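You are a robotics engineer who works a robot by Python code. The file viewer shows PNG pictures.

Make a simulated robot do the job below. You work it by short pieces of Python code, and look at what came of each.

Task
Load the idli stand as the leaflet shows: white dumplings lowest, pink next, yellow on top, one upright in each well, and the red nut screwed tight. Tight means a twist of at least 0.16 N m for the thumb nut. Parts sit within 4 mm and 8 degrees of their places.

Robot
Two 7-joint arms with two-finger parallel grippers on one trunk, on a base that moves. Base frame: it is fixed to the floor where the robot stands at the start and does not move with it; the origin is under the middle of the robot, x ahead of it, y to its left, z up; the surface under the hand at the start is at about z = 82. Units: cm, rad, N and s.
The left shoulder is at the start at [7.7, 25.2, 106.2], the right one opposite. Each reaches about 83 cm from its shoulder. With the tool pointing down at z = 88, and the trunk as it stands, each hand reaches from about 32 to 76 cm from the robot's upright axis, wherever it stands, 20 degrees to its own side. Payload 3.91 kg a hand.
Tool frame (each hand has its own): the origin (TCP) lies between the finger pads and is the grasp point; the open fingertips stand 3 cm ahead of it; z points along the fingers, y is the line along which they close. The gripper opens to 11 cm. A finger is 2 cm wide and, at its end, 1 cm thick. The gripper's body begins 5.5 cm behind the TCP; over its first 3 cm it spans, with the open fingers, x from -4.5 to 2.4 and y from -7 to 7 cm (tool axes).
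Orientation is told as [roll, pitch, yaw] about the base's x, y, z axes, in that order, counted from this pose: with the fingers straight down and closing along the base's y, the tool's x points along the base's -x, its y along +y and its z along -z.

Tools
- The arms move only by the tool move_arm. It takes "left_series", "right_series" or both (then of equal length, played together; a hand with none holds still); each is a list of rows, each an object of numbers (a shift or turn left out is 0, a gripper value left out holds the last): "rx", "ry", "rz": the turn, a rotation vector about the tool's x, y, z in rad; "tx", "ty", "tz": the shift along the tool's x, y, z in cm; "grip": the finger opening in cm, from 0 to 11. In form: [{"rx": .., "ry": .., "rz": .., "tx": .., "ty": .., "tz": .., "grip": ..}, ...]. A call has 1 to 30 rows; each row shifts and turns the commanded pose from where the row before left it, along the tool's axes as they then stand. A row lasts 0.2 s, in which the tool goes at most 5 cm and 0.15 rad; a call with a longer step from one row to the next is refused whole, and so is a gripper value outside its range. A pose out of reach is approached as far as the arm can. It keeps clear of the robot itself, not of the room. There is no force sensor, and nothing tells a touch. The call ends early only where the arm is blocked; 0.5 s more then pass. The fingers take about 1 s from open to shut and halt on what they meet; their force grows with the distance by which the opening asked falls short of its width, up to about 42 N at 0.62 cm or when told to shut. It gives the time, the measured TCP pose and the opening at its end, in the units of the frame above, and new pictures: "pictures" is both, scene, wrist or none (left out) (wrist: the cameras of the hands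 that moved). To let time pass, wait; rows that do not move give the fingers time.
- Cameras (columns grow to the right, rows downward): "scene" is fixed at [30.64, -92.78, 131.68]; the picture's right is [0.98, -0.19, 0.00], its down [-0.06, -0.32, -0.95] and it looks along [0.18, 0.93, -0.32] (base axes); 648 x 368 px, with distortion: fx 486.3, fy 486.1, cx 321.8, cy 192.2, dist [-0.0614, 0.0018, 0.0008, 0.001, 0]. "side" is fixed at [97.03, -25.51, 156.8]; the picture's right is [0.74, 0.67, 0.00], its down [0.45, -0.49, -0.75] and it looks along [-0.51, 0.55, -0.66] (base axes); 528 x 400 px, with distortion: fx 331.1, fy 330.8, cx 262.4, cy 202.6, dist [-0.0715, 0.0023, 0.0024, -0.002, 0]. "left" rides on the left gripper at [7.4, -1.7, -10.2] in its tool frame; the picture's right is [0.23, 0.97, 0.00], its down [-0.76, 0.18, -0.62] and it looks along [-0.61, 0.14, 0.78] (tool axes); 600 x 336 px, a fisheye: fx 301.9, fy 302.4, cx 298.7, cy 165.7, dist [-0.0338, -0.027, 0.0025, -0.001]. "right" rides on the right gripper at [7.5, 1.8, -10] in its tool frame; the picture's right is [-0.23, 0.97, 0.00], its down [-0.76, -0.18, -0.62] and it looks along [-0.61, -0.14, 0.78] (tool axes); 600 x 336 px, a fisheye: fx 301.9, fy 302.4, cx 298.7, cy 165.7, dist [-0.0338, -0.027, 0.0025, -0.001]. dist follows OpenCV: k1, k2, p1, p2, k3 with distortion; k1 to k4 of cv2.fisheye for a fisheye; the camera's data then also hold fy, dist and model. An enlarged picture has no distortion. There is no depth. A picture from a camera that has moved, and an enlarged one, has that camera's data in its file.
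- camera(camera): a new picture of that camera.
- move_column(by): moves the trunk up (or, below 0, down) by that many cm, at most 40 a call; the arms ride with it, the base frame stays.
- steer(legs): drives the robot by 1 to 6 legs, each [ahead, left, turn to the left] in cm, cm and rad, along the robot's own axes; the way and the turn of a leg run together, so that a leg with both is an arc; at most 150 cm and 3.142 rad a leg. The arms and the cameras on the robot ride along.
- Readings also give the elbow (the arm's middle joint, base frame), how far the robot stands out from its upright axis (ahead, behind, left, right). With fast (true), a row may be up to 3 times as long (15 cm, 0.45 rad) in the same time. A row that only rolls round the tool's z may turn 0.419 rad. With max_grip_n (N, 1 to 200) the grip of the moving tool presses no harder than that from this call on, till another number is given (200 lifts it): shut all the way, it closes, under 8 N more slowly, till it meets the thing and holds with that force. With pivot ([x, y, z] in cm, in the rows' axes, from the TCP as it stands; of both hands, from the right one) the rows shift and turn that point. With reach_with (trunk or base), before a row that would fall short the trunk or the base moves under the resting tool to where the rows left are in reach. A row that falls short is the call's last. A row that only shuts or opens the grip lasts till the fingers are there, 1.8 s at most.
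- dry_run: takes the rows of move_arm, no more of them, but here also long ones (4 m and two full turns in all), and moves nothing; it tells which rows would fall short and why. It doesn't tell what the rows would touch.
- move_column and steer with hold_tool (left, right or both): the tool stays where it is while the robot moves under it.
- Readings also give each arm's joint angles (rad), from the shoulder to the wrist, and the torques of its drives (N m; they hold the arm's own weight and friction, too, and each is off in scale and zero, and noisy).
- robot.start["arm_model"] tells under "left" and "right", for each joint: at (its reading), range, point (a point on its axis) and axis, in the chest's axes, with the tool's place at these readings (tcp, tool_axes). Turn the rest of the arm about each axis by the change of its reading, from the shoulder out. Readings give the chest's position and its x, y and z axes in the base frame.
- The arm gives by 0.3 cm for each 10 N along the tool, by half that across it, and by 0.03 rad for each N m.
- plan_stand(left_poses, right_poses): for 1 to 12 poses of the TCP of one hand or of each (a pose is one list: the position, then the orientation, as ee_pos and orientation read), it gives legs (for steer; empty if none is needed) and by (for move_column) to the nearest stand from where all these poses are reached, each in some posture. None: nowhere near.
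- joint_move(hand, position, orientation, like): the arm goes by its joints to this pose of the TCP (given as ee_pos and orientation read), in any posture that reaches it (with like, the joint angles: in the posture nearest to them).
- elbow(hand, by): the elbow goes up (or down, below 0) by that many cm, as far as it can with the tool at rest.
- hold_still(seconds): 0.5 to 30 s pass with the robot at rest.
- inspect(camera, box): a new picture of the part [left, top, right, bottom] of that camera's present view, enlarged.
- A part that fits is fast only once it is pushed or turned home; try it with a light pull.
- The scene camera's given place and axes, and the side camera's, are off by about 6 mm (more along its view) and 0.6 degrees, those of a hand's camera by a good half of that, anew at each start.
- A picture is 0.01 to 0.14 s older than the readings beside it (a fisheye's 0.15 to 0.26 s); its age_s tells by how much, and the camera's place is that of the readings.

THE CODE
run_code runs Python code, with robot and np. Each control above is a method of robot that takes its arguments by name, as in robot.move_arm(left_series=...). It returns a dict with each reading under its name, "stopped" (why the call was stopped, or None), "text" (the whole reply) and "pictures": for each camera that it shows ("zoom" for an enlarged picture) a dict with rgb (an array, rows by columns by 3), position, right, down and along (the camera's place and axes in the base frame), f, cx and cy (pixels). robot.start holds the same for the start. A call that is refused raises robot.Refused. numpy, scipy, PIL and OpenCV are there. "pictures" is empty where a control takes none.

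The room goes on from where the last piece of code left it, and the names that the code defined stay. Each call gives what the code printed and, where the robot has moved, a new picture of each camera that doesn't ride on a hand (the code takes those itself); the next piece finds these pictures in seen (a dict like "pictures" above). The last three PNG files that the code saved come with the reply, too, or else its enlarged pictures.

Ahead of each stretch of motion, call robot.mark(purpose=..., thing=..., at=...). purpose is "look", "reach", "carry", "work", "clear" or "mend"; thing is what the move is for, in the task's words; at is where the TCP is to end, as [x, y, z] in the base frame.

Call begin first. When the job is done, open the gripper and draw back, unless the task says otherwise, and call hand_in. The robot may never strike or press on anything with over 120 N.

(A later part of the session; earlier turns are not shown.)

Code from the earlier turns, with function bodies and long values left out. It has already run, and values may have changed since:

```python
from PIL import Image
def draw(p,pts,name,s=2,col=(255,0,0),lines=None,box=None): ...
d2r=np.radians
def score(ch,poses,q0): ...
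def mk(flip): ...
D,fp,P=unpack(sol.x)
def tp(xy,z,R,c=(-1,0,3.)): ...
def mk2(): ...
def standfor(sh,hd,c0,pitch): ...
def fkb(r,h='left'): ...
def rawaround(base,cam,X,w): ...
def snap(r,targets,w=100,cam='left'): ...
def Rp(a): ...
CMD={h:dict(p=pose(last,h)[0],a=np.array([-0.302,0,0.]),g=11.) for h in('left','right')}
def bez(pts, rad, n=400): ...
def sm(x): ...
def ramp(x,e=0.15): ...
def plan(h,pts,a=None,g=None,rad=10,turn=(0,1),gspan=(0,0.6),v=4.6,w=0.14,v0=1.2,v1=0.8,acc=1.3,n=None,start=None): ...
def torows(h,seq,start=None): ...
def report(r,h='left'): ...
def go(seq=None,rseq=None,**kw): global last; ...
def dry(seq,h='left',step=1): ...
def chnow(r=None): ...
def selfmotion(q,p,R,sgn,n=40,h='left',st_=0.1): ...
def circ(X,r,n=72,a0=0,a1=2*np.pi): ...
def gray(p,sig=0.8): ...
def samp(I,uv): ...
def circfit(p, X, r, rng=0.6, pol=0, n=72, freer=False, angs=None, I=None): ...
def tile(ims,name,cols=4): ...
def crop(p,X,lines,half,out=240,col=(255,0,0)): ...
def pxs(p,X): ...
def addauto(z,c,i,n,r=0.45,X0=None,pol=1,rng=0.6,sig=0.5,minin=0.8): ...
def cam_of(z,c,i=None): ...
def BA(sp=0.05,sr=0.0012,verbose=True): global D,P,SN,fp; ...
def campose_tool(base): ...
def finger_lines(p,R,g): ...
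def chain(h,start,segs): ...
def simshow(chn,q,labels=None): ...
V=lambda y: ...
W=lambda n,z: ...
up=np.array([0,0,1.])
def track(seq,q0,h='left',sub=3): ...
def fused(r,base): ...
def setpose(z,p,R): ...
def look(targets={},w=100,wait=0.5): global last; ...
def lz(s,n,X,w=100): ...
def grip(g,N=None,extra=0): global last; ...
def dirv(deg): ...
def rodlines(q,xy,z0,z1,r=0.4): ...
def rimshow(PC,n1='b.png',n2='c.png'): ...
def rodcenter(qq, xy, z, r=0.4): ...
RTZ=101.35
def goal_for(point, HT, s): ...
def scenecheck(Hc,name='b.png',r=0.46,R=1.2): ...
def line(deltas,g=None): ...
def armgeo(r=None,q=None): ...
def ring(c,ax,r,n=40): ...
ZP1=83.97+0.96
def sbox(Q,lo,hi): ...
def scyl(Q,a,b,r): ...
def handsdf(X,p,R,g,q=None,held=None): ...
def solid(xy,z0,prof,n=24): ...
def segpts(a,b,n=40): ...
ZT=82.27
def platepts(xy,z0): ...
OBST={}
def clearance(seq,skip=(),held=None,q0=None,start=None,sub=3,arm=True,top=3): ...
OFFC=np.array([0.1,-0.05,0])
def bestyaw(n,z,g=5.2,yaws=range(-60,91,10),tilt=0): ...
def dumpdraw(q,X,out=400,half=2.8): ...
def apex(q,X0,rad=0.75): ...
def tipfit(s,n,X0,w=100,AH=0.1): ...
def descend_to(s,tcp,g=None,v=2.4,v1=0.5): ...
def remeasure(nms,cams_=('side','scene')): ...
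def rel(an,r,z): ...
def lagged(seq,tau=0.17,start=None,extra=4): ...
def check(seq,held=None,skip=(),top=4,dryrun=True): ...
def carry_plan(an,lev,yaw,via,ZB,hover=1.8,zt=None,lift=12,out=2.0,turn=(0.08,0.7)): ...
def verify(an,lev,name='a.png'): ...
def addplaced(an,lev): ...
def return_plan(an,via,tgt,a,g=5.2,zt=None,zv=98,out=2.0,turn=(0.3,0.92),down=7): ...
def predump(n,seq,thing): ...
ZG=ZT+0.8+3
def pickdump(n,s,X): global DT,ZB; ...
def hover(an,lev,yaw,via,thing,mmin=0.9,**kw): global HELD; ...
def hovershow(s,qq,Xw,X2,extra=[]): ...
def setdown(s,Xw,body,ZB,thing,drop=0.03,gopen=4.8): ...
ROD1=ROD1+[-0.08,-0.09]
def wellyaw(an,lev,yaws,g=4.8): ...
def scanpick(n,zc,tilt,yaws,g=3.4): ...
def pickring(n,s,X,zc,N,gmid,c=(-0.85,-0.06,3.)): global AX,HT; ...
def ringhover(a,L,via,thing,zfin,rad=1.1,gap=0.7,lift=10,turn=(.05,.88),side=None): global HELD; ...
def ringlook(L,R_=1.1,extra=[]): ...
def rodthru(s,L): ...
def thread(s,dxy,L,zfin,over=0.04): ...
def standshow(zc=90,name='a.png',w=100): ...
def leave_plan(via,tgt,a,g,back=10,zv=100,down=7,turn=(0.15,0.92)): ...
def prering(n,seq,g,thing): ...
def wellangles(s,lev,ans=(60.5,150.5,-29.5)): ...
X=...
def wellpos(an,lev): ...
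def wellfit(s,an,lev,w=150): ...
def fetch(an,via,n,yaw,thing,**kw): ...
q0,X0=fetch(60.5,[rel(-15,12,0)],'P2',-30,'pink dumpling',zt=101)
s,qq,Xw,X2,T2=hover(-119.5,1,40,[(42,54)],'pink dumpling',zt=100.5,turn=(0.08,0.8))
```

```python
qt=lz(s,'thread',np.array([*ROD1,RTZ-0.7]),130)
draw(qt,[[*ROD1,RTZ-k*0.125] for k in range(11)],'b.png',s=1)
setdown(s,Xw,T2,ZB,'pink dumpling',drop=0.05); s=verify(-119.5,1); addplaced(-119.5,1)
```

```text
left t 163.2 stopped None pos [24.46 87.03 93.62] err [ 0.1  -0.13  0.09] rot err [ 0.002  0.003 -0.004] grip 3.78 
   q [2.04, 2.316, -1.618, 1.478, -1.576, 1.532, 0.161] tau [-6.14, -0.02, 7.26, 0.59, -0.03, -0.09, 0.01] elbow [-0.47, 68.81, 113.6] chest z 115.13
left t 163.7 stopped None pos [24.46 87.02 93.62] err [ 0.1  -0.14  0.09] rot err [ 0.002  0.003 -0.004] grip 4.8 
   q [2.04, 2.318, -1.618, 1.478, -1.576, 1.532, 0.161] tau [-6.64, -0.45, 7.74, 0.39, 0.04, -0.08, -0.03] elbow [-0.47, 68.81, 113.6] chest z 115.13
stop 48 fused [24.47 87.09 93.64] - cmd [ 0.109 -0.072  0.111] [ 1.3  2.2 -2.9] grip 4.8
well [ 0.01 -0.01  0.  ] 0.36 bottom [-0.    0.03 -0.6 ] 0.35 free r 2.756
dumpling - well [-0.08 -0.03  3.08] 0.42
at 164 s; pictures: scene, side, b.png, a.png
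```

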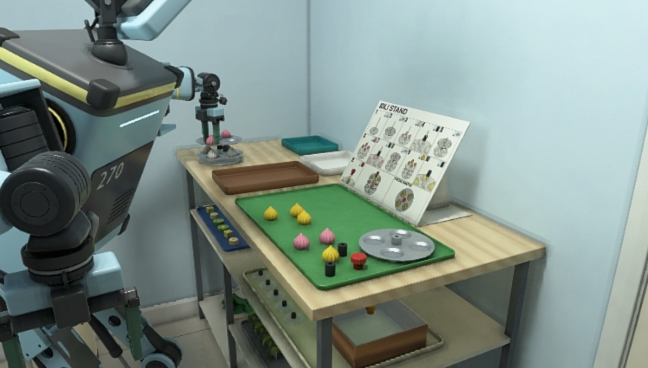

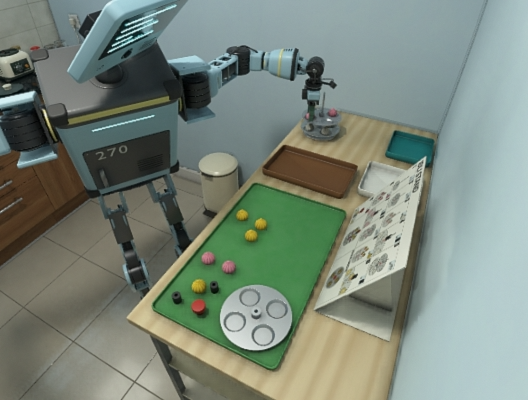

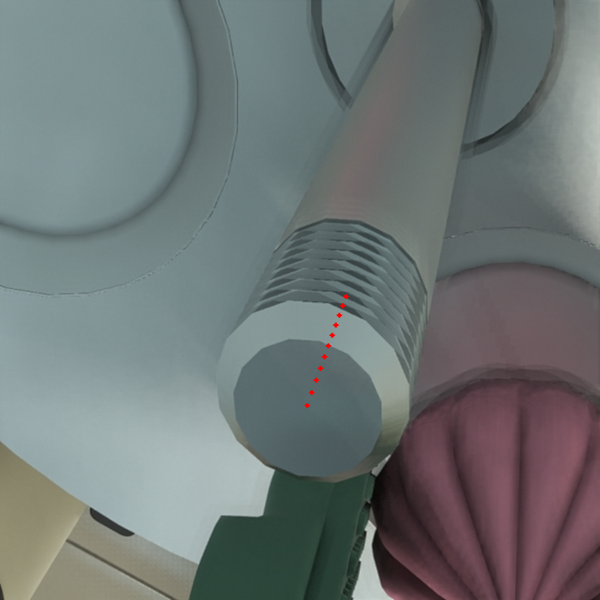

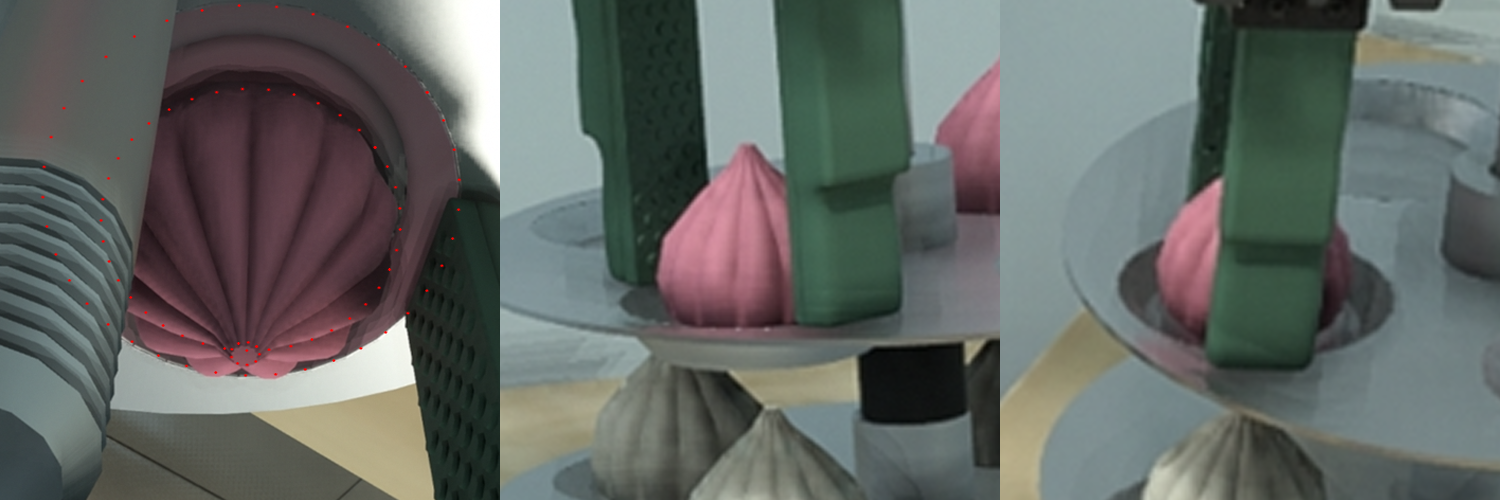

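```python
q0,X0=fetch(-119.5,[(42,54)],'P3',-25,'pink dumpling',zt=100.5,turn=(0.25,0.92))
s,qq,Xw,X2,T2=hover(150.5,1,5,[(42,54),rel(-135,11,0)],'pink dumpling',zt=100.5)
hovershow(s,qq,Xw,X2,[dumpdraw(q0,X0,400)])
```

```text
0 24 q [ 1.85  0.48 -1.46  1.57 -1.73  1.59  0.95] el [ 44.  41. 109.] lowest [ 44.  41. 109.] margin 0.20 J2 err 0.00
   clear: tip-d1_-119 0.46 @0, finger-d1_-119 1.49 @0, body-rod 2.22 @0
   clear: tip-L2 0.43 @0, tip-d1_-119 0.46 @0, finger-d1_-119 1.33 @0
   every row is in reach
grasp clearance 2.32
left t 169.5 stopped None pos [52.52 10.98 90.19] err [-0.14  0.02  0.12] rot err [-0.001  0.002 -0.001] grip 5.18 
   q [1.848, 0.482, -1.463, 1.578, -1.73, 1.592, 0.949] tau [19.29, 0.31, 7.5, 1.54, -0.08, -0.14, 0.0] elbow [43.86, 40.69, 108.99] chest z 115.17
stop 49 fused [52.49 10.92 90.21] - cmd [-0.166 -0.037  0.141] [-3.3  0.4 -2.2] grip 5.18
P3 [-0.06  0.04  0.  ] 0.46
left t 170.9 stopped None pos [52.58 10.84 86.16] err [-0.26 -0.1   0.23] rot err [-0.001  0.002 -0.001] grip 5.18 
   q [1.785, 0.471, -1.494, 1.541, -1.785, 1.529, 0.93] tau [19.61, -0.54, 7.38, 1.66, -0.04, -0.13, -0.01] elbow [43.71, 40.53, 107.01] chest z 115.17
left t 172.2 stopped None pos [52.58 10.83 86.15] err [-0.26 -0.11  0.22] rot err [-0.001  0.001 -0.001] grip 3.74 
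   q [1.785, 0.471, -1.494, 1.541, -1.785, 1.527, 0.93] tau [19.57, -0.21, 7.3, 1.85, 0.03, -0.05, -0.01] elbow [43.59, 40.42, 106.87] chest z 115.17
stop 50 fused [52.61 10.86 86.09] - cmd [-0.227 -0.084  0.166] [-2.   1.6 -2.2] grip 3.74
tip in tool [ 0.03 -0.06  0.2 ] moved [-0.03 -0.05  0.  ] score 0.44 TCP above base 3.82
0 28 q [ 2.02  2.2  -1.57  1.07 -1.57  1.57 -0.74] el [  3.  70. 114.] lowest [ 44.  40. 108.] margin 0.10 J2 err 0.00
   clear: held-L2 1.26 @27, body-rod 1.86 @27, tip-L2 2.08 @27, tip-P4 2.71 @0
   clear: held-L2 1.27 @31, body-rod 1.86 @31, tip-L2 2.09 @31, tip-P4 2.71 @0
   every row is in reach
left t 178.2 stopped None pos [22.15 94.75 95.4 ] err [0.12 0.08 0.03] rot err [-0.004  0.004 -0.006] grip 3.74 
   q [2.032, 2.19, -1.559, 1.059, -1.576, 1.585, -0.745] tau [-6.4, 0.2, 6.49, 0.7, 0.09, -0.15, 0.04] elbow [3.53, 70.17, 114.08] chest z 115.03
stop 51 fused [22.21 94.67 95.44] - cmd [0.178 0.001 0.069] [-4.1  0.3 -4.4] grip 3.74
well [-0.01  0.16  0.  ] 0.5 bottom [-0.02  0.18 -0.6 ] 0.6 free r 2.752
tip in tool [ 0.03 -0.07  0.2 ] 0.44
at 179 s; pictures: scene, side, a.png
```

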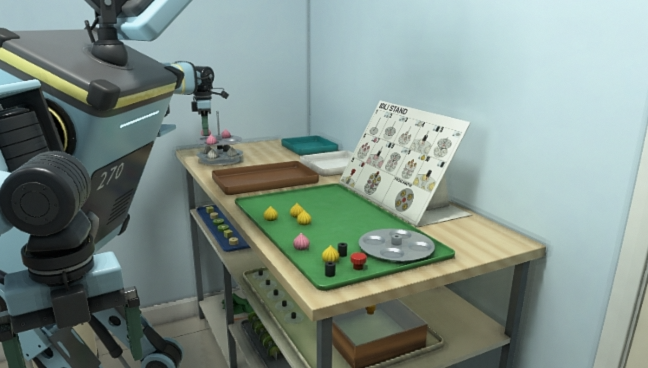

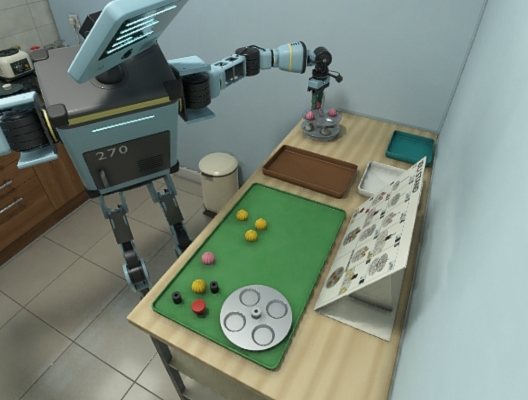

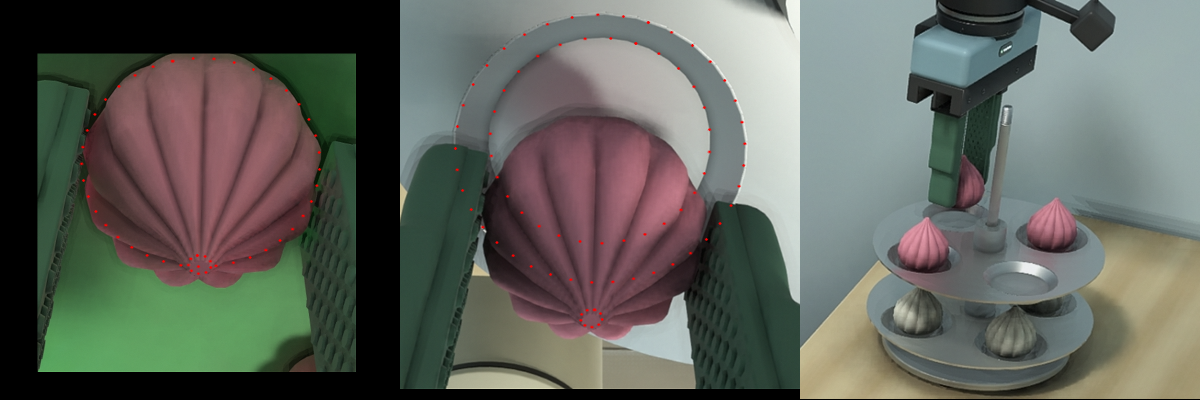

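```python
setdown(s,Xw,T2,ZB,'pink dumpling',drop=0.05); s=verify(150.5,1); addplaced(150.5,1)
```

```text
left t 179.8 stopped None pos [22.3  94.63 93.6 ] err [0.13 0.06 0.04] rot err [-0.004  0.002 -0.006] grip 3.74 
   q [2.058, 2.189, -1.616, 1.058, -1.571, 1.546, -0.745] tau [-6.57, -0.43, 6.37, 0.7, 0.07, -0.02, -0.02] elbow [3.41, 69.97, 113.78] chest z 115.03
left t 180.4 stopped None pos [22.3  94.62 93.61] err [0.13 0.05 0.05] rot err [-0.004  0.002 -0.006] grip 4.75 
   q [2.058, 2.189, -1.616, 1.058, -1.571, 1.546, -0.745] tau [-6.5, -0.82, 6.42, 0.3, 0.04, -0.03, -0.01] elbow [3.6, 69.99, 113.48] chest z 115.03
stop 52 fused [22.3  94.61 93.67] - cmd [0.122 0.039 0.112] [-3.9  0.8 -4.9] grip 4.75
well [-0.03  0.1   0.  ] 0.5 bottom [-0.02  0.12 -0.6 ] 0.54 free r 2.748
dumpling - well [-0.09  0.09  3.08] 0.42
at 181 s; pictures: scene, side, a.png
```

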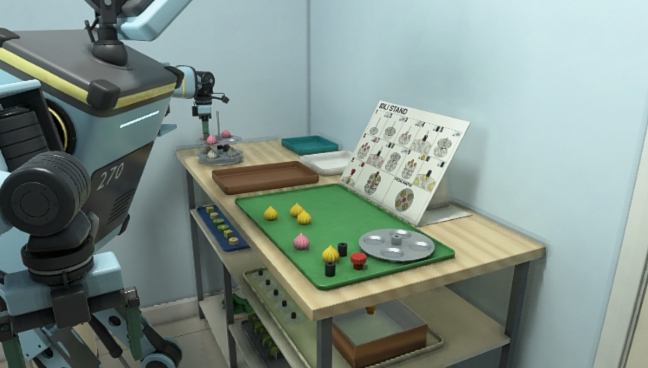

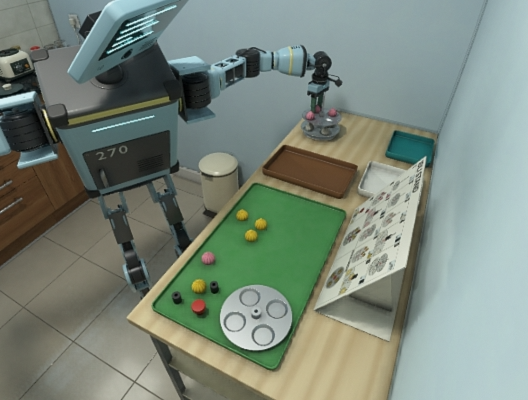

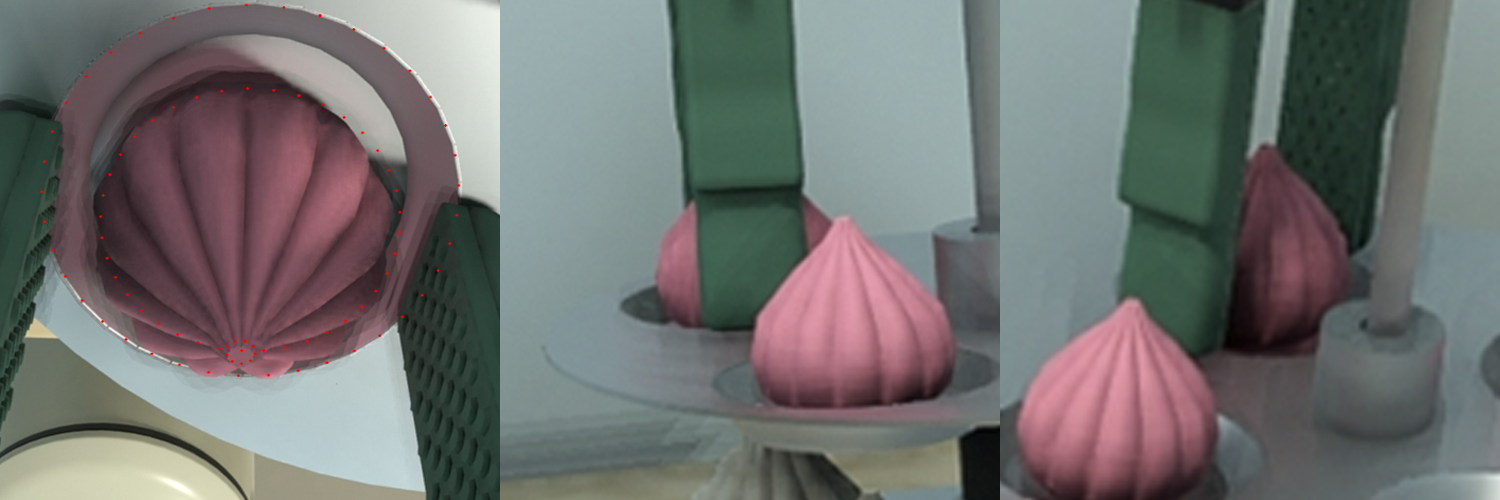

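```python
q0,X0=fetch(150.5,[rel(-135,11,0),(42,54)],'P4',-5,'pink dumpling',zt=100.5)
s,qq,Xw,X2,T2=hover(-29.5,1,10.5,[(43,54)],'pink dumpling',zt=100.5)
hovershow(s,qq,Xw,X2,[dumpdraw(q0,X0,400)])
```

```text
0 27 q [ 1.84  0.46 -1.48  1.77 -1.74  1.61  1.51] el [ 44.  40. 108.] lowest [ 44.  40. 108.] margin 0.10 J2 err 0.00
   clear: tip-d1_150 0.43 @0, finger-d1_150 1.49 @0, body-rod 1.74 @0
   clear: tip-d1_150 0.42 @0, finger-d1_150 1.33 @0, body-rod 1.73 @0
   every row is in reach
grasp clearance 2.02
left t 186.7 stopped None pos [45.93  9.05 90.35] err [-0.19 -0.07  0.28] rot err [-0.004  0.001  0.002] grip 5.14 
   q [1.833, 0.461, -1.475, 1.77, -1.74, 1.611, 1.513] tau [18.06, 0.16, 7.33, 1.37, -0.05, -0.14, -0.03] elbow [43.87, 40.17, 108.17] chest z 115.11
stop 53 fused [46.01  9.13 90.22] - cmd [-0.112  0.005  0.149] [-2.6  1.1  2.1] grip 5.14
P4 [-0.1  -0.03  0.  ] 0.39
left t 188.1 stopped None pos [46.05  8.93 86.06] err [-0.18 -0.06  0.14] rot err [-0.002  0.001  0.002] grip 5.14 
   q [1.77, 0.45, -1.513, 1.733, -1.81, 1.55, 1.496] tau [18.16, 0.2, 7.39, 2.02, -0.09, -0.1, -0.04] elbow [43.43, 39.69, 106.51] chest z 115.11
left t 189.4 stopped None pos [46.06  8.94 86.06] err [-0.17 -0.05  0.14] rot err [-0.004  0.    -0.004] grip 3.64 
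   q [1.77, 0.45, -1.513, 1.733, -1.81, 1.55, 1.491] tau [18.32, -0.13, 7.48, 2.09, -0.01, -0.04, -0.01] elbow [43.43, 39.69, 106.51] chest z 115.11
stop 54 fused [46.09  8.94 86.05] - cmd [-0.142 -0.048  0.132] [-3.1  0.5 -3.5] grip 3.64
tip in tool [-0.02 -0.05  0.16] moved [-0.04 -0.06  0.  ] score 0.4 TCP above base 3.78
0 25 q [ 1.94  2.08 -1.56  1.24 -1.51  1.53 -0.36] el [  7.  71. 115.] lowest [ 44.  40. 107.] margin 0.27 J6 err 0.00
   clear: held-L2 1.26 @24, box-rod 1.39 @24, body-rod 1.52 @24, tip-L2 2.04 @24
   clear: held-L2 1.27 @28, box-rod 1.39 @28, body-rod 1.53 @28, tip-L2 2.05 @28
   every row is in reach
left t 194.8 stopped None pos [31.95 89.05 95.36] err [-0.   -0.    0.03] rot err [-0.001 -0.001 -0.009] grip 3.62 
   q [1.939, 2.086, -1.545, 1.239, -1.506, 1.531, -0.368] tau [-2.79, 2.03, 7.18, 0.34, 0.06, -0.1, -0.02] elbow [7.31, 70.75, 115.44] chest z 114.87
stop 55 fused [31.93 88.96 95.37] - cmd [-0.018 -0.092  0.04 ] [-1.4 -3.3 -7.3] grip 3.62
well [-0.12  0.08  0.  ] 0.44 bottom [-0.11  0.08 -0.6 ] 0.51 free r 2.746
tip in tool [ 0.01 -0.05  0.16] 0.43
at 195 s; pictures: scene, side, a.png
```

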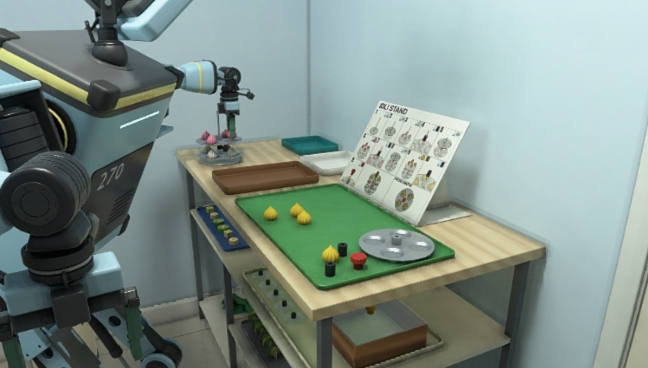

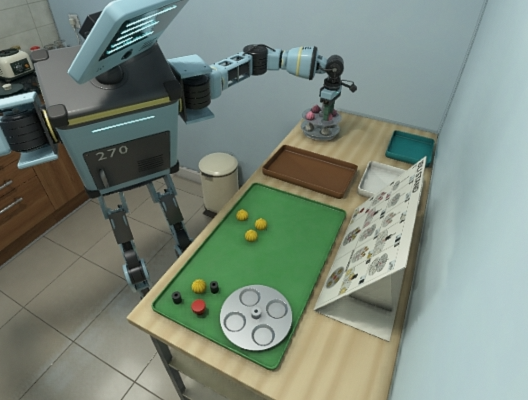

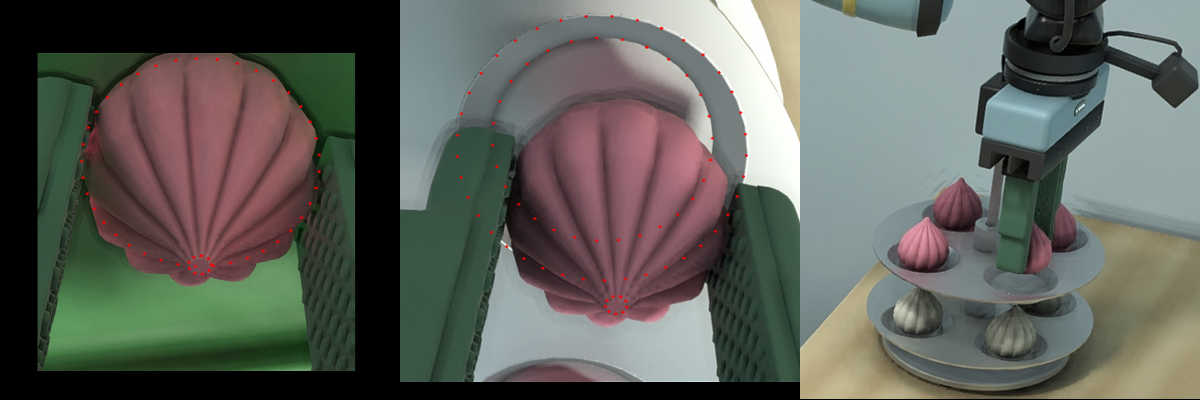

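```python
setdown(s,Xw,T2,ZB,'pink dumpling',drop=0.05); s=verify(-29.5,1); addplaced(-29.5,1)
scanpick('K3',ZT+0.9,35,range(-90,21,15))
```

```text
left t 196.5 stopped None pos [31.72 89.24 93.66] err [ 0.04 -0.03  0.12] rot err [-0.001 -0.002 -0.009] grip 3.62 
   q [1.969, 2.086, -1.604, 1.232, -1.506, 1.496, -0.379] tau [-3.02, 0.75, 6.63, -0.43, 0.04, -0.05, -0.03] elbow [7.17, 70.63, 114.73] chest z 114.94
left t 197.0 stopped None pos [31.72 89.23 93.66] err [ 0.04 -0.04  0.12] rot err [-0.001 -0.003  0.001] grip 4.86 
   q [1.967, 2.087, -1.602, 1.232, -1.506, 1.496, -0.37] tau [-3.35, 1.33, 6.86, -0.08, 0.02, -0.13, -0.06] elbow [7.17, 70.63, 114.73] chest z 114.94
stop 56 fused [31.67 89.19 93.7 ] - cmd [-0.006 -0.077  0.153] [-2.  -3.3  1.4] grip 4.86
well [-0.07  0.01  0.  ] 0.4 bottom [-0.07  0.04 -0.6 ] 0.53 free r 2.745
dumpling - well [-0.12  0.06  3.08] 0.42
(-90, 1.2, [1.7, 0.4, -1.4, 1.5, -1.8, 0.9, -0.2], np.float64(0.0))
(-75, 1.2, [1.7, 0.4, -1.5, 1.6, -2.0, 0.9, 0.3], np.float64(0.0))
(-60, 1.2, [1.7, 0.3, -1.6, 1.7, -2.2, 1.0, 0.7], np.float64(0.0))
(-45, 1.4, [1.8, 0.3, -1.7, 1.7, -2.4, 1.1, 1.1], np.float64(0.0))
(-30, 1.4, [1.9, 0.2, -1.8, 1.6, -2.4, 1.2, 1.4], np.float64(0.0))
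(-15, 1.3, [1.9, 0.1, -1.8, 1.6, -2.3, 1.4, 1.7], np.float64(0.0))
(0, 1.4, [2.0, -0.0, -1.8, 1.5, -2.2, 1.5, 1.9], np.float64(0.0))
(15, 1.4, [2.0, -0.1, -1.9, 1.3, -2.1, 1.6, 2.1], np.float64(0.0))
at 198 s; pictures: scene, side, a.png
```

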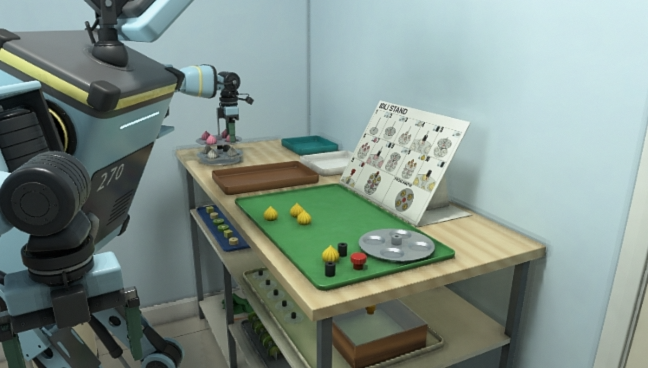

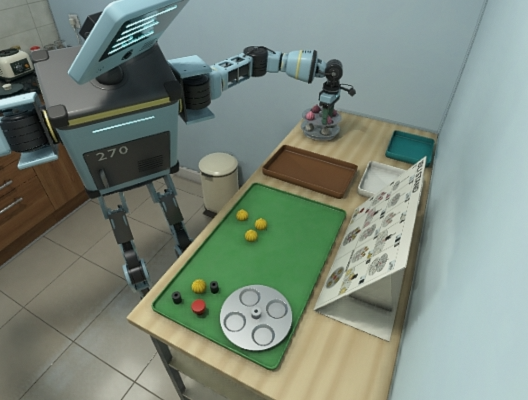

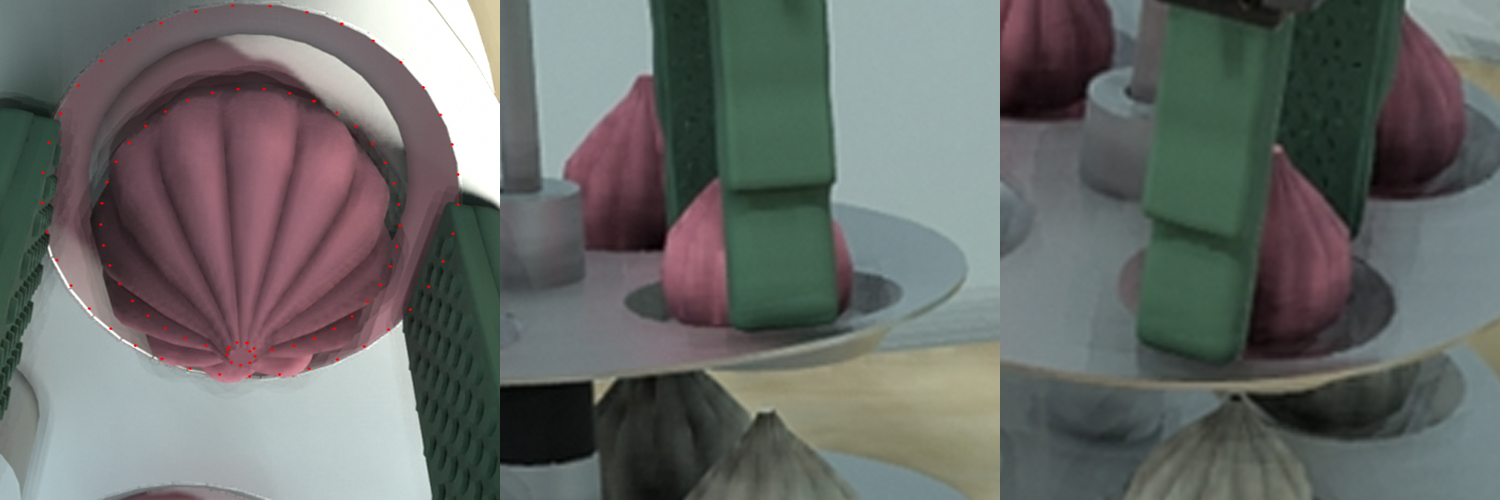

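```python
aK=np.array([d2r(-35),d2r(35),-np.pi]); gK=tp(P['K3'],ZT+0.9,Rp(aK),(-0.85,0,3))
seq=return_plan(-29.5,[(46,56)],gK+4.5*up+OFFC*[1,0,0],aK,g=4.0,zt=100.5,turn=(0.25,0.92),down=6); m=check(seq)
if m>0.25: s,X=prering('K3',seq,gK,'second spacer'); standshow(92,name='b.png')
```

```text
0 27 q [ 1.8   0.24 -1.53  1.71 -2.37  1.35  1.21] el [ 43.  33. 106.] lowest [ 43.  33. 106.] margin 0.16 J4 err 0.00
   clear: tip-d1_-29 0.44 @0, box-rod 1.13 @0, body-rod 1.32 @0, finger-d1_-29 1.49 @0
   clear: tip-d1_-29 0.42 @0, box-rod 1.12 @0, body-rod 1.31 @0, finger-d1_-29 1.32 @0
   every row is in reach
left t 203.3 stopped None pos [48.92 -4.34 90.66] err [-0.31 -0.02  0.05] rot err [-0.001  0.001 -0.005] grip 3.92 
   q [1.808, 0.239, -1.543, 1.714, -2.358, 1.342, 1.223] tau [18.37, -1.02, 7.59, 2.16, -0.47, -0.28, 0.0] elbow [43.28, 32.64, 106.76] chest z 114.89
stop 57 fused [48.91 -4.39 90.7 ] - cmd [-0.321 -0.069  0.089] [-1.2  1.4 -4.9] grip 3.92
K3 [ 0.08 -0.    0.  ] 0.465 0.875
at 204 s; pictures: scene, side, a.png, b.png
```

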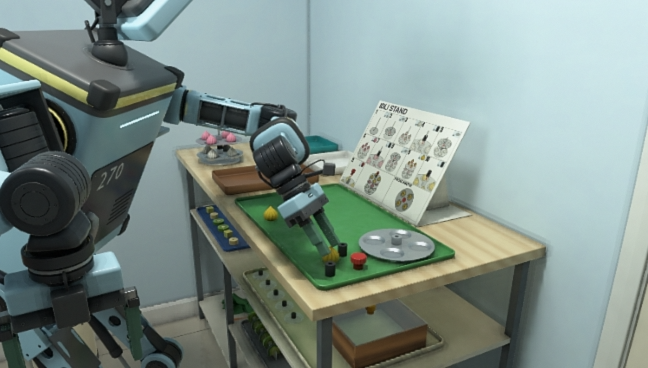

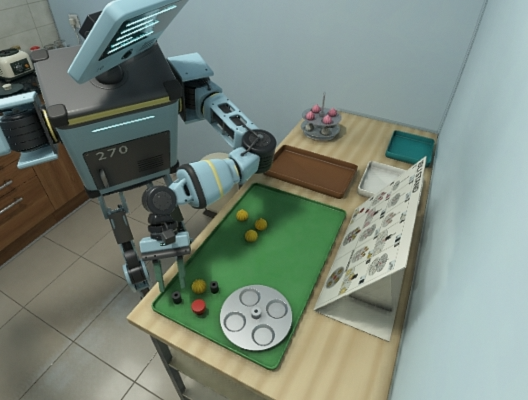

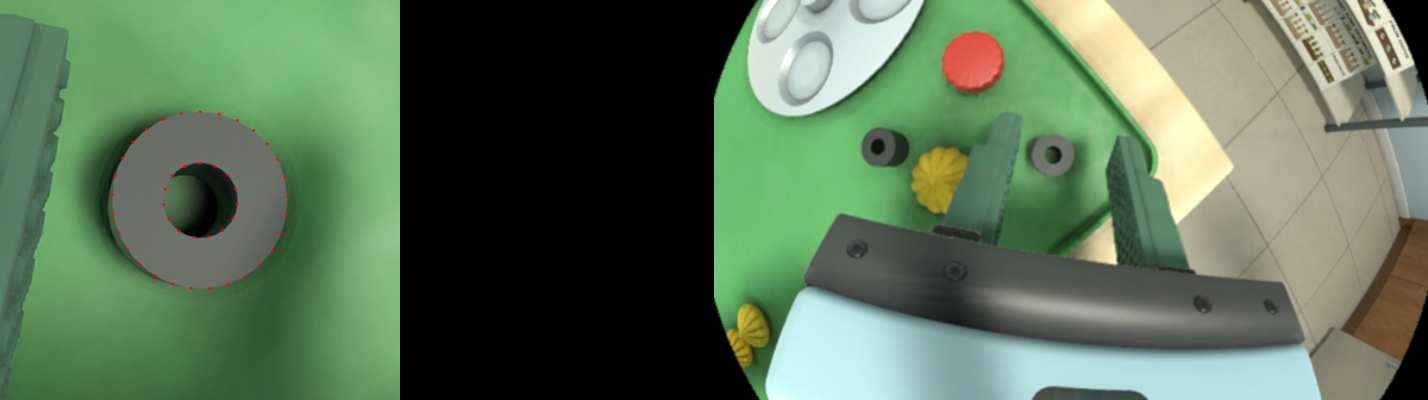

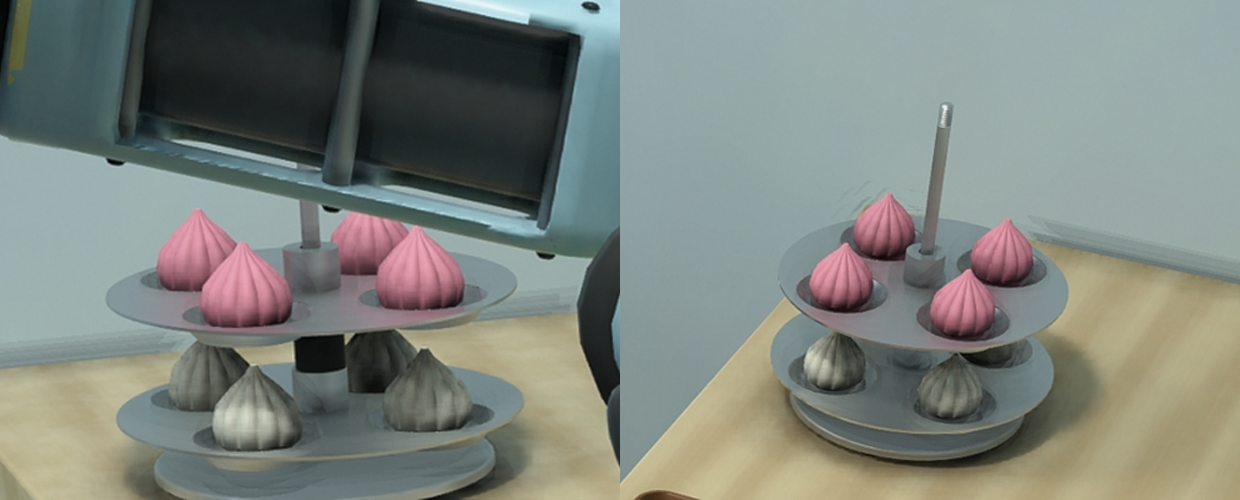

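```python
qn=lz(s,'N',P['N'],100); NUTPIC=qn; Image.fromarray(crop(qn,P['N'],[circ(P['N'],1.73,40)],2.4*pxs(qn,P['N']),600)).save('b.png')
im=pickring('K3',s,X,ZT+0.9,15,3.2)
RODT=np.array([27.12,91.91]); aKR=np.array([d2r(75),d2r(35),-np.pi])
s=ringhover(aKR,2.6,[(52,58)],'second spacer',92.13,lift=12)
Xr,dxy,im=rodthru(s,2.6); Image.fromarray(im).save('c.png')
```

```text
left t 205.4 stopped None pos [49.39 -4.4  86.2 ] err [-0.21 -0.06  0.09] rot err [-0.001  0.    -0.004] grip 3.37 
   q [1.737, 0.232, -1.583, 1.656, -2.433, 1.272, 1.225] tau [18.1, -1.53, 7.57, 2.8, -0.54, -0.24, 0.04] elbow [42.75, 32.35, 104.27] chest z 114.89
left t 206.8 stopped None pos [49.38 -4.41 86.21] err [-0.22 -0.07  0.1 ] rot err [-0.001  0.    -0.004] grip 2.11 
   q [1.737, 0.232, -1.583, 1.656, -2.433, 1.272, 1.225] tau [18.6, -1.48, 7.63, 2.44, -0.46, -0.26, -0.03] elbow [42.75, 32.35, 104.27] chest z 114.89
stop 58 fused [49.32 -4.45 86.26] - cmd [-0.284 -0.108  0.146] [-1.   2.3 -4.7] grip 2.11
hole in tool [-0.062 -0.056  1.755] moved [-0.02 -0.    0.  ] 0.466 0.8611111111111112
0 31 q [ 2.08  2.39 -1.34  1.75 -2.05  1.47  0.93] el [ -3.  68. 114.] lowest [ 43.  33. 105.] margin 0.17 J4 err 0.00
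   clear: held-rod 0.70 @30, tip-rod 1.84 @30, finger-Y4 2.06 @0, tip-N 2.09 @0
   clear: held-rod 0.70 @34, tip-rod 1.84 @34, finger-Y4 2.00 @0, tip-N 2.09 @1
   every row is in reach
left t 213.9 stopped None pos [ 26.87  91.12 106.21] err [0.04 0.1  0.09] rot err [-0.003 -0.001 -0.006] grip 2.1 
   q [2.063, 2.4, -1.342, 1.752, -2.037, 1.454, 0.923] tau [-6.46, -0.69, 7.92, 0.82, -0.48, -0.44, 0.05] elbow [-2.92, 67.88, 114.38] chest z 115.04
stop 59 fused [ 26.84  91.04 106.22] - cmd [0.011 0.017 0.098] [-2.9 -3.  -6.8] grip 2.1
hole [ 27.04  91.97 104.75] off [-0.08  0.06] gap 0.8 axis [-0.001  0.001  1.   ] slip [ 0.    -0.007  0.   ] 0.468 0.9722222222222222
rod [ 27.17  91.91 101.35] rod - hole bottom [ 0.125 -0.059] score 8.6
at 214 s; pictures: scene, side, b.png, a.png, c.png
```

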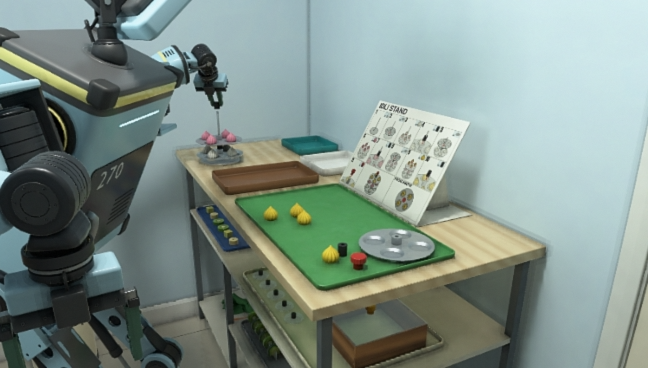

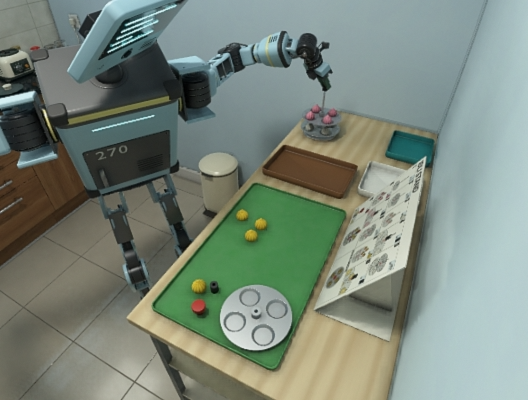

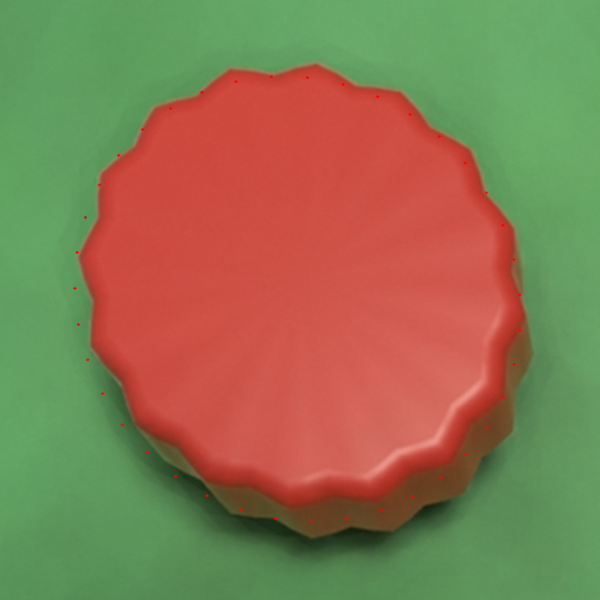

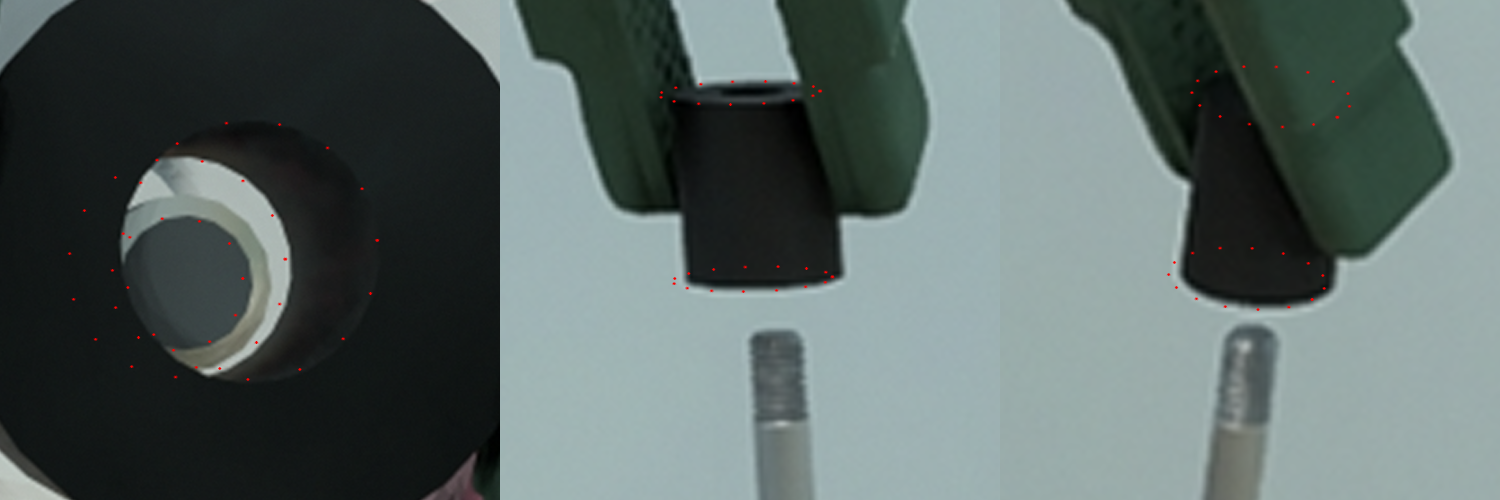

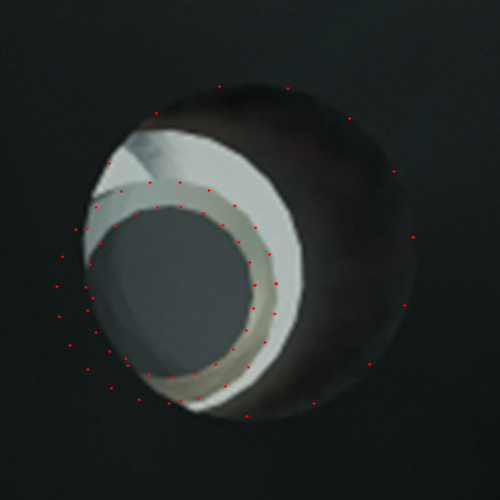

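```python
sq=plan('left',[CMD['left']['p']+[0,0,92.13+2.6-s['Hc'][2]]]); sq=[dict(x,g=2.2) for x in sq]; clearance(sq,top=6,start=dict(CMD['left'],g=2.2))
s=thread(s,dxy*[.9,.9],2.6,92.13,over=0.02)
standshow(94)
```

```text
clear: tip-rod 0.59 @1, finger-rod 0.59 @2, mount-rod 1.53 @4, body-rod 1.72 @4, box-d1_-119 5.82 @4, box-rod 5.93 @4
left t 215.9 stopped None pos [ 26.88  90.98 104.5 ] err [-0.06  0.01 -0.03] rot err [-0.004 -0.004 -0.009] grip 2.1 
   q [2.075, 2.407, -1.393, 1.763, -2.054, 1.419, 0.942] tau [-6.44, -0.46, 7.89, 1.02, -0.48, -0.42, 0.01] elbow [-3.42, 67.88, 113.75] chest z 115.04
stop 60 fused [ 26.91  91.01 104.48] - cmd [-0.028  0.044 -0.049] [-4.2 -2.1 -8.3] grip 2.1
in by 0.95 held up by -0.15 slip [ 0.001 -0.005  0.   ] 0.468
   clear: tip-rod -0.45 @1, finger-rod -0.44 @5, mount-rod 1.37 @5, body-rod 1.81 @7
left t 217.9 stopped None pos [27.06 90.87 96.39] err [ 0.12 -0.1   0.11] rot err [-0.003 -0.002 -0.007] grip 2.1 
   q [2.166, 2.433, -1.635, 1.78, -2.175, 1.271, 1.021] tau [-6.49, -2.85, 7.95, 1.06, -0.38, -0.39, -0.06] elbow [-4.12, 67.17, 110.79] chest z 115.09
stop 61 fused [27.01 90.93 96.35] - cmd [ 0.068 -0.04   0.077] [-3.4 -2.6 -7. ] grip 2.1
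hole [27.21 91.86 94.88] held up by -0.02
at 218 s; pictures: scene, side, b.png, a.png
```

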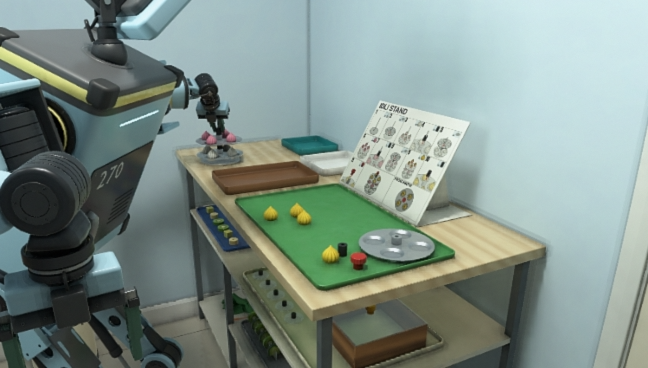

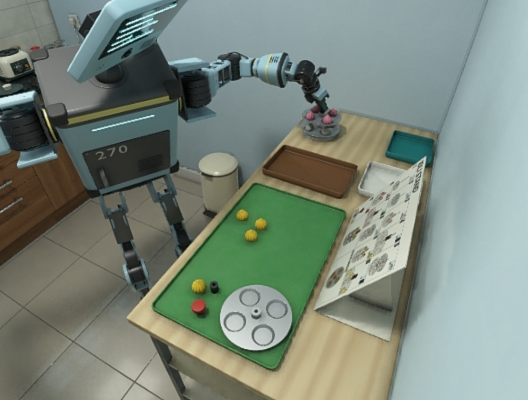

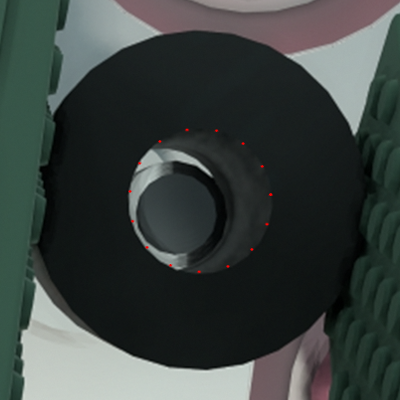

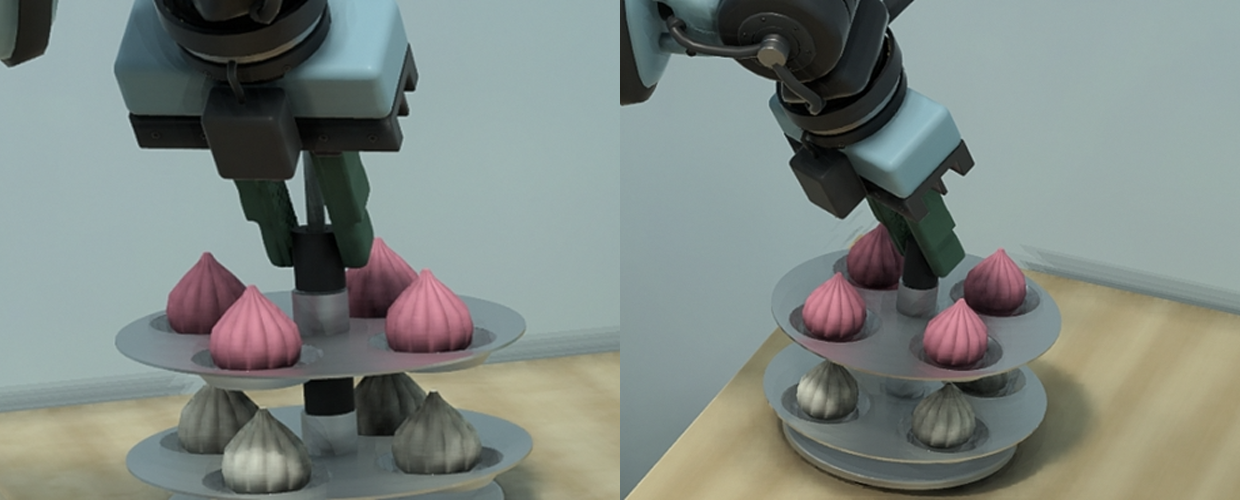

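```python
robot.mark(purpose='clear',thing='second spacer',at=[float(x) for x in CMD['left']['p']]); grip(3.6)
OBST['S2']=solid(ROD1,92.15,[(z,1.1) for z in(0,.7,1.3,2,2.6)])
aP3=np.array([d2r(-15),d2r(35),-np.pi]); g3=tp(P['PL3'],83.45,Rp(aP3),(-.9,0,3))
seq=leave_plan([(50,56)],g3+4.5*up+[0.2,0,0],aP3,4.4,back=8); m=check(seq); clearance([seq[-1],dict(p=g3,a=aP3,g=3.4)],skip=['PL3'],start=seq[-1],arm=False)
if m>0.3: s,X=prering('PL3',seq,g3,'third plate')
```

```text
left t 218.5 stopped None pos [27.07 90.87 96.39] err [ 0.13 -0.1   0.11] rot err [-0.004 -0.002 -0.007] grip 3.62 
   q [2.166, 2.433, -1.635, 1.78, -2.175, 1.271, 1.021] tau [-6.98, -2.38, 8.05, 1.06, -0.43, -0.3, 0.02] elbow [-4.12, 67.17, 110.79] chest z 115.09
0 27 q [ 1.89  0.36 -1.58  1.29 -2.23  1.17  1.12] el [ 44.  36. 110.] lowest [ 44.  36. 110.] margin 0.09 J2 err 0.00
   clear: tip-S2 0.53 @0, tip-rod 1.17 @1, finger-rod 1.17 @0, mount-rod 2.04 @0
   clear: tip-S2 0.53 @0, finger-S2 1.07 @0, tip-rod 1.08 @2, finger-rod 1.17 @0
   every row is in reach
   clear: box-K2 5.90 @1, body-N 6.02 @1, tip-tray 6.06 @1
left t 224.3 stopped None pos [67.04  5.42 91.01] err [-0.31 -0.12  0.09] rot err [ 0.003  0.003 -0.005] grip 4.4 
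   q [1.873, 0.353, -1.55, 1.295, -2.241, 1.187, 1.108] tau [21.61, -0.34, 7.1, 1.41, -0.5, -0.28, 0.03] elbow [44.12, 36.37, 109.3] chest z 115.04
stop 62 fused [67.04  5.32 91.  ] - cmd [-0.31  -0.218  0.08 ] [ 2.5  3.2 -4.8] grip 4.4
PL3 [-0.    0.07  0.  ] 0.464 1.0
at 225 s; pictures: scene, side, a.png
```

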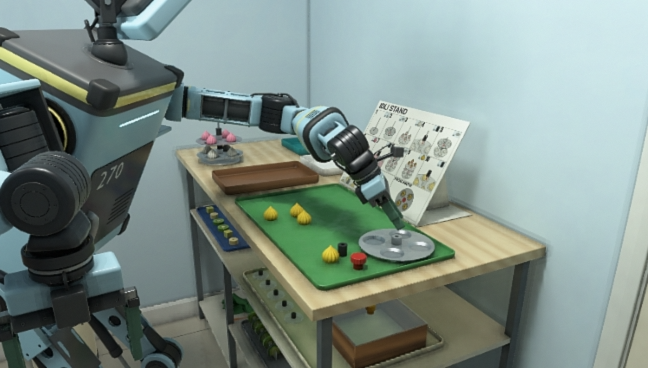

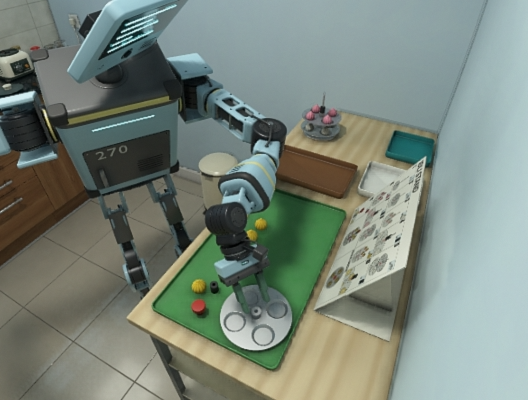

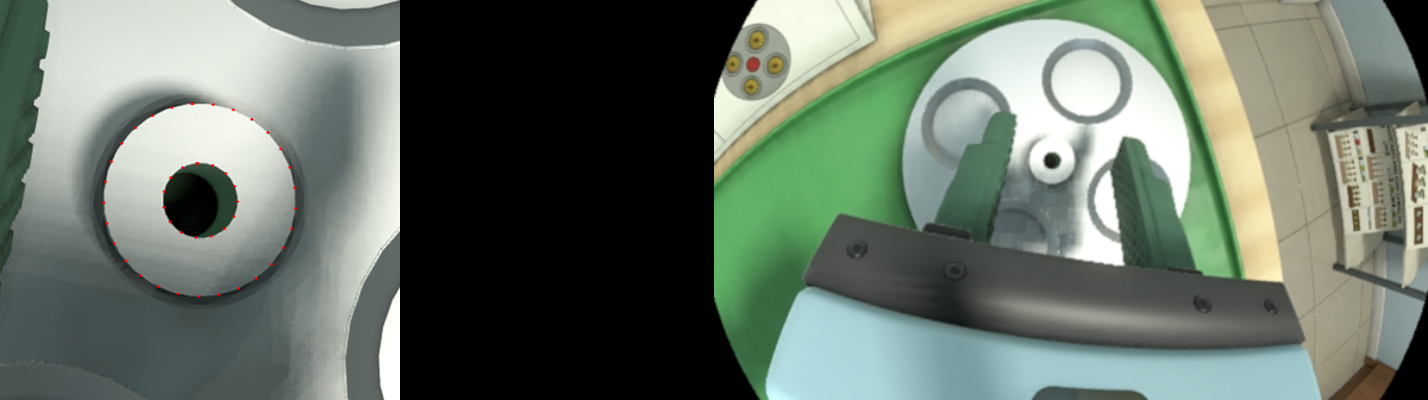

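```python
im=pickring('PL3',s,X,83.45,20,3.4,c=(-0.9,-0.06,3.)); Image.fromarray(im).save('b.png')
RODT=np.array([27.17,91.9]); aR3=aP3+[np.pi/2,0,0]
s=ringhover(aR3,2.8,[(51,64)],'third plate',94.75,rad=8.85,lift=13)
Xr,dxy,im=rodthru(s,2.8); Image.fromarray(im).save('c.png')
```

```text
left t 226.4 stopped None pos [67.19  5.5  86.52] err [-0.26 -0.22  0.12] rot err [ 0.004  0.003 -0.005] grip 3.86 
   q [1.827, 0.339, -1.602, 1.251, -2.276, 1.108, 1.138] tau [21.49, -0.53, 6.98, 1.34, -0.46, -0.28, 0.01] elbow [44.15, 35.77, 107.35] chest z 114.96
left t 227.9 stopped None pos [67.18  5.49 86.52] err [-0.27 -0.23  0.12] rot err [ 0.005  0.005 -0.004] grip 2.3 
   q [1.827, 0.339, -1.602, 1.251, -2.276, 1.108, 1.138] tau [21.63, -0.2, 6.96, 1.49, -0.44, -0.28, 0.0] elbow [44.15, 35.77, 107.35] chest z 114.96
stop 63 fused [67.17  5.46 86.55] - cmd [-0.28  -0.267  0.144] [ 2.7  4.6 -4.1] grip 2.3
hole in tool [-0.118 -0.051  1.83 ] moved [-0.   -0.05  0.  ] 0.466 1.0
0 29 q [ 2.22  2.37 -1.34  1.75 -2.14  1.58  0.86] el [ -2.  68. 111.] lowest [ 44.  36. 108.] margin 0.16 J6 err 0.00
   clear: held-rod 0.70 @28, tip-rod 2.11 @28, held-K2 3.93 @0, finger-rod 4.00 @28
   clear: held-rod 0.70 @32, tip-rod 2.11 @32, held-K2 3.93 @2, finger-rod 4.00 @32
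   every row is in reach
left t 234.2 stopped None pos [ 26.89  90.99 106.54] err [ 0.02 -0.03  0.12] rot err [-0.004  0.001  0.001] grip 2.3 
   q [2.128, 2.382, -1.332, 1.752, -2.077, 1.517, 0.906] tau [-6.25, -2.19, 7.81, 0.98, -0.64, -0.55, 0.03] elbow [-2.55, 67.93, 112.42] chest z 114.87
stop 64 fused [ 26.95  90.93 106.45] - cmd [ 0.077 -0.091  0.029] [-4.5 -0.1  0.2] grip 2.3
hole [ 27.15  91.85 104.87] off [-0.02 -0.05] gap 0.72 axis [-0.003 -0.     1.   ] slip [ 0.    -0.004  0.   ] 0.469 0.9583333333333334
rod [ 27.195  91.863 101.35 ] rod - hole bottom [0.04 0.01] score 8.1
at 235 s; pictures: scene, side, b.png, a.png, c.png
```

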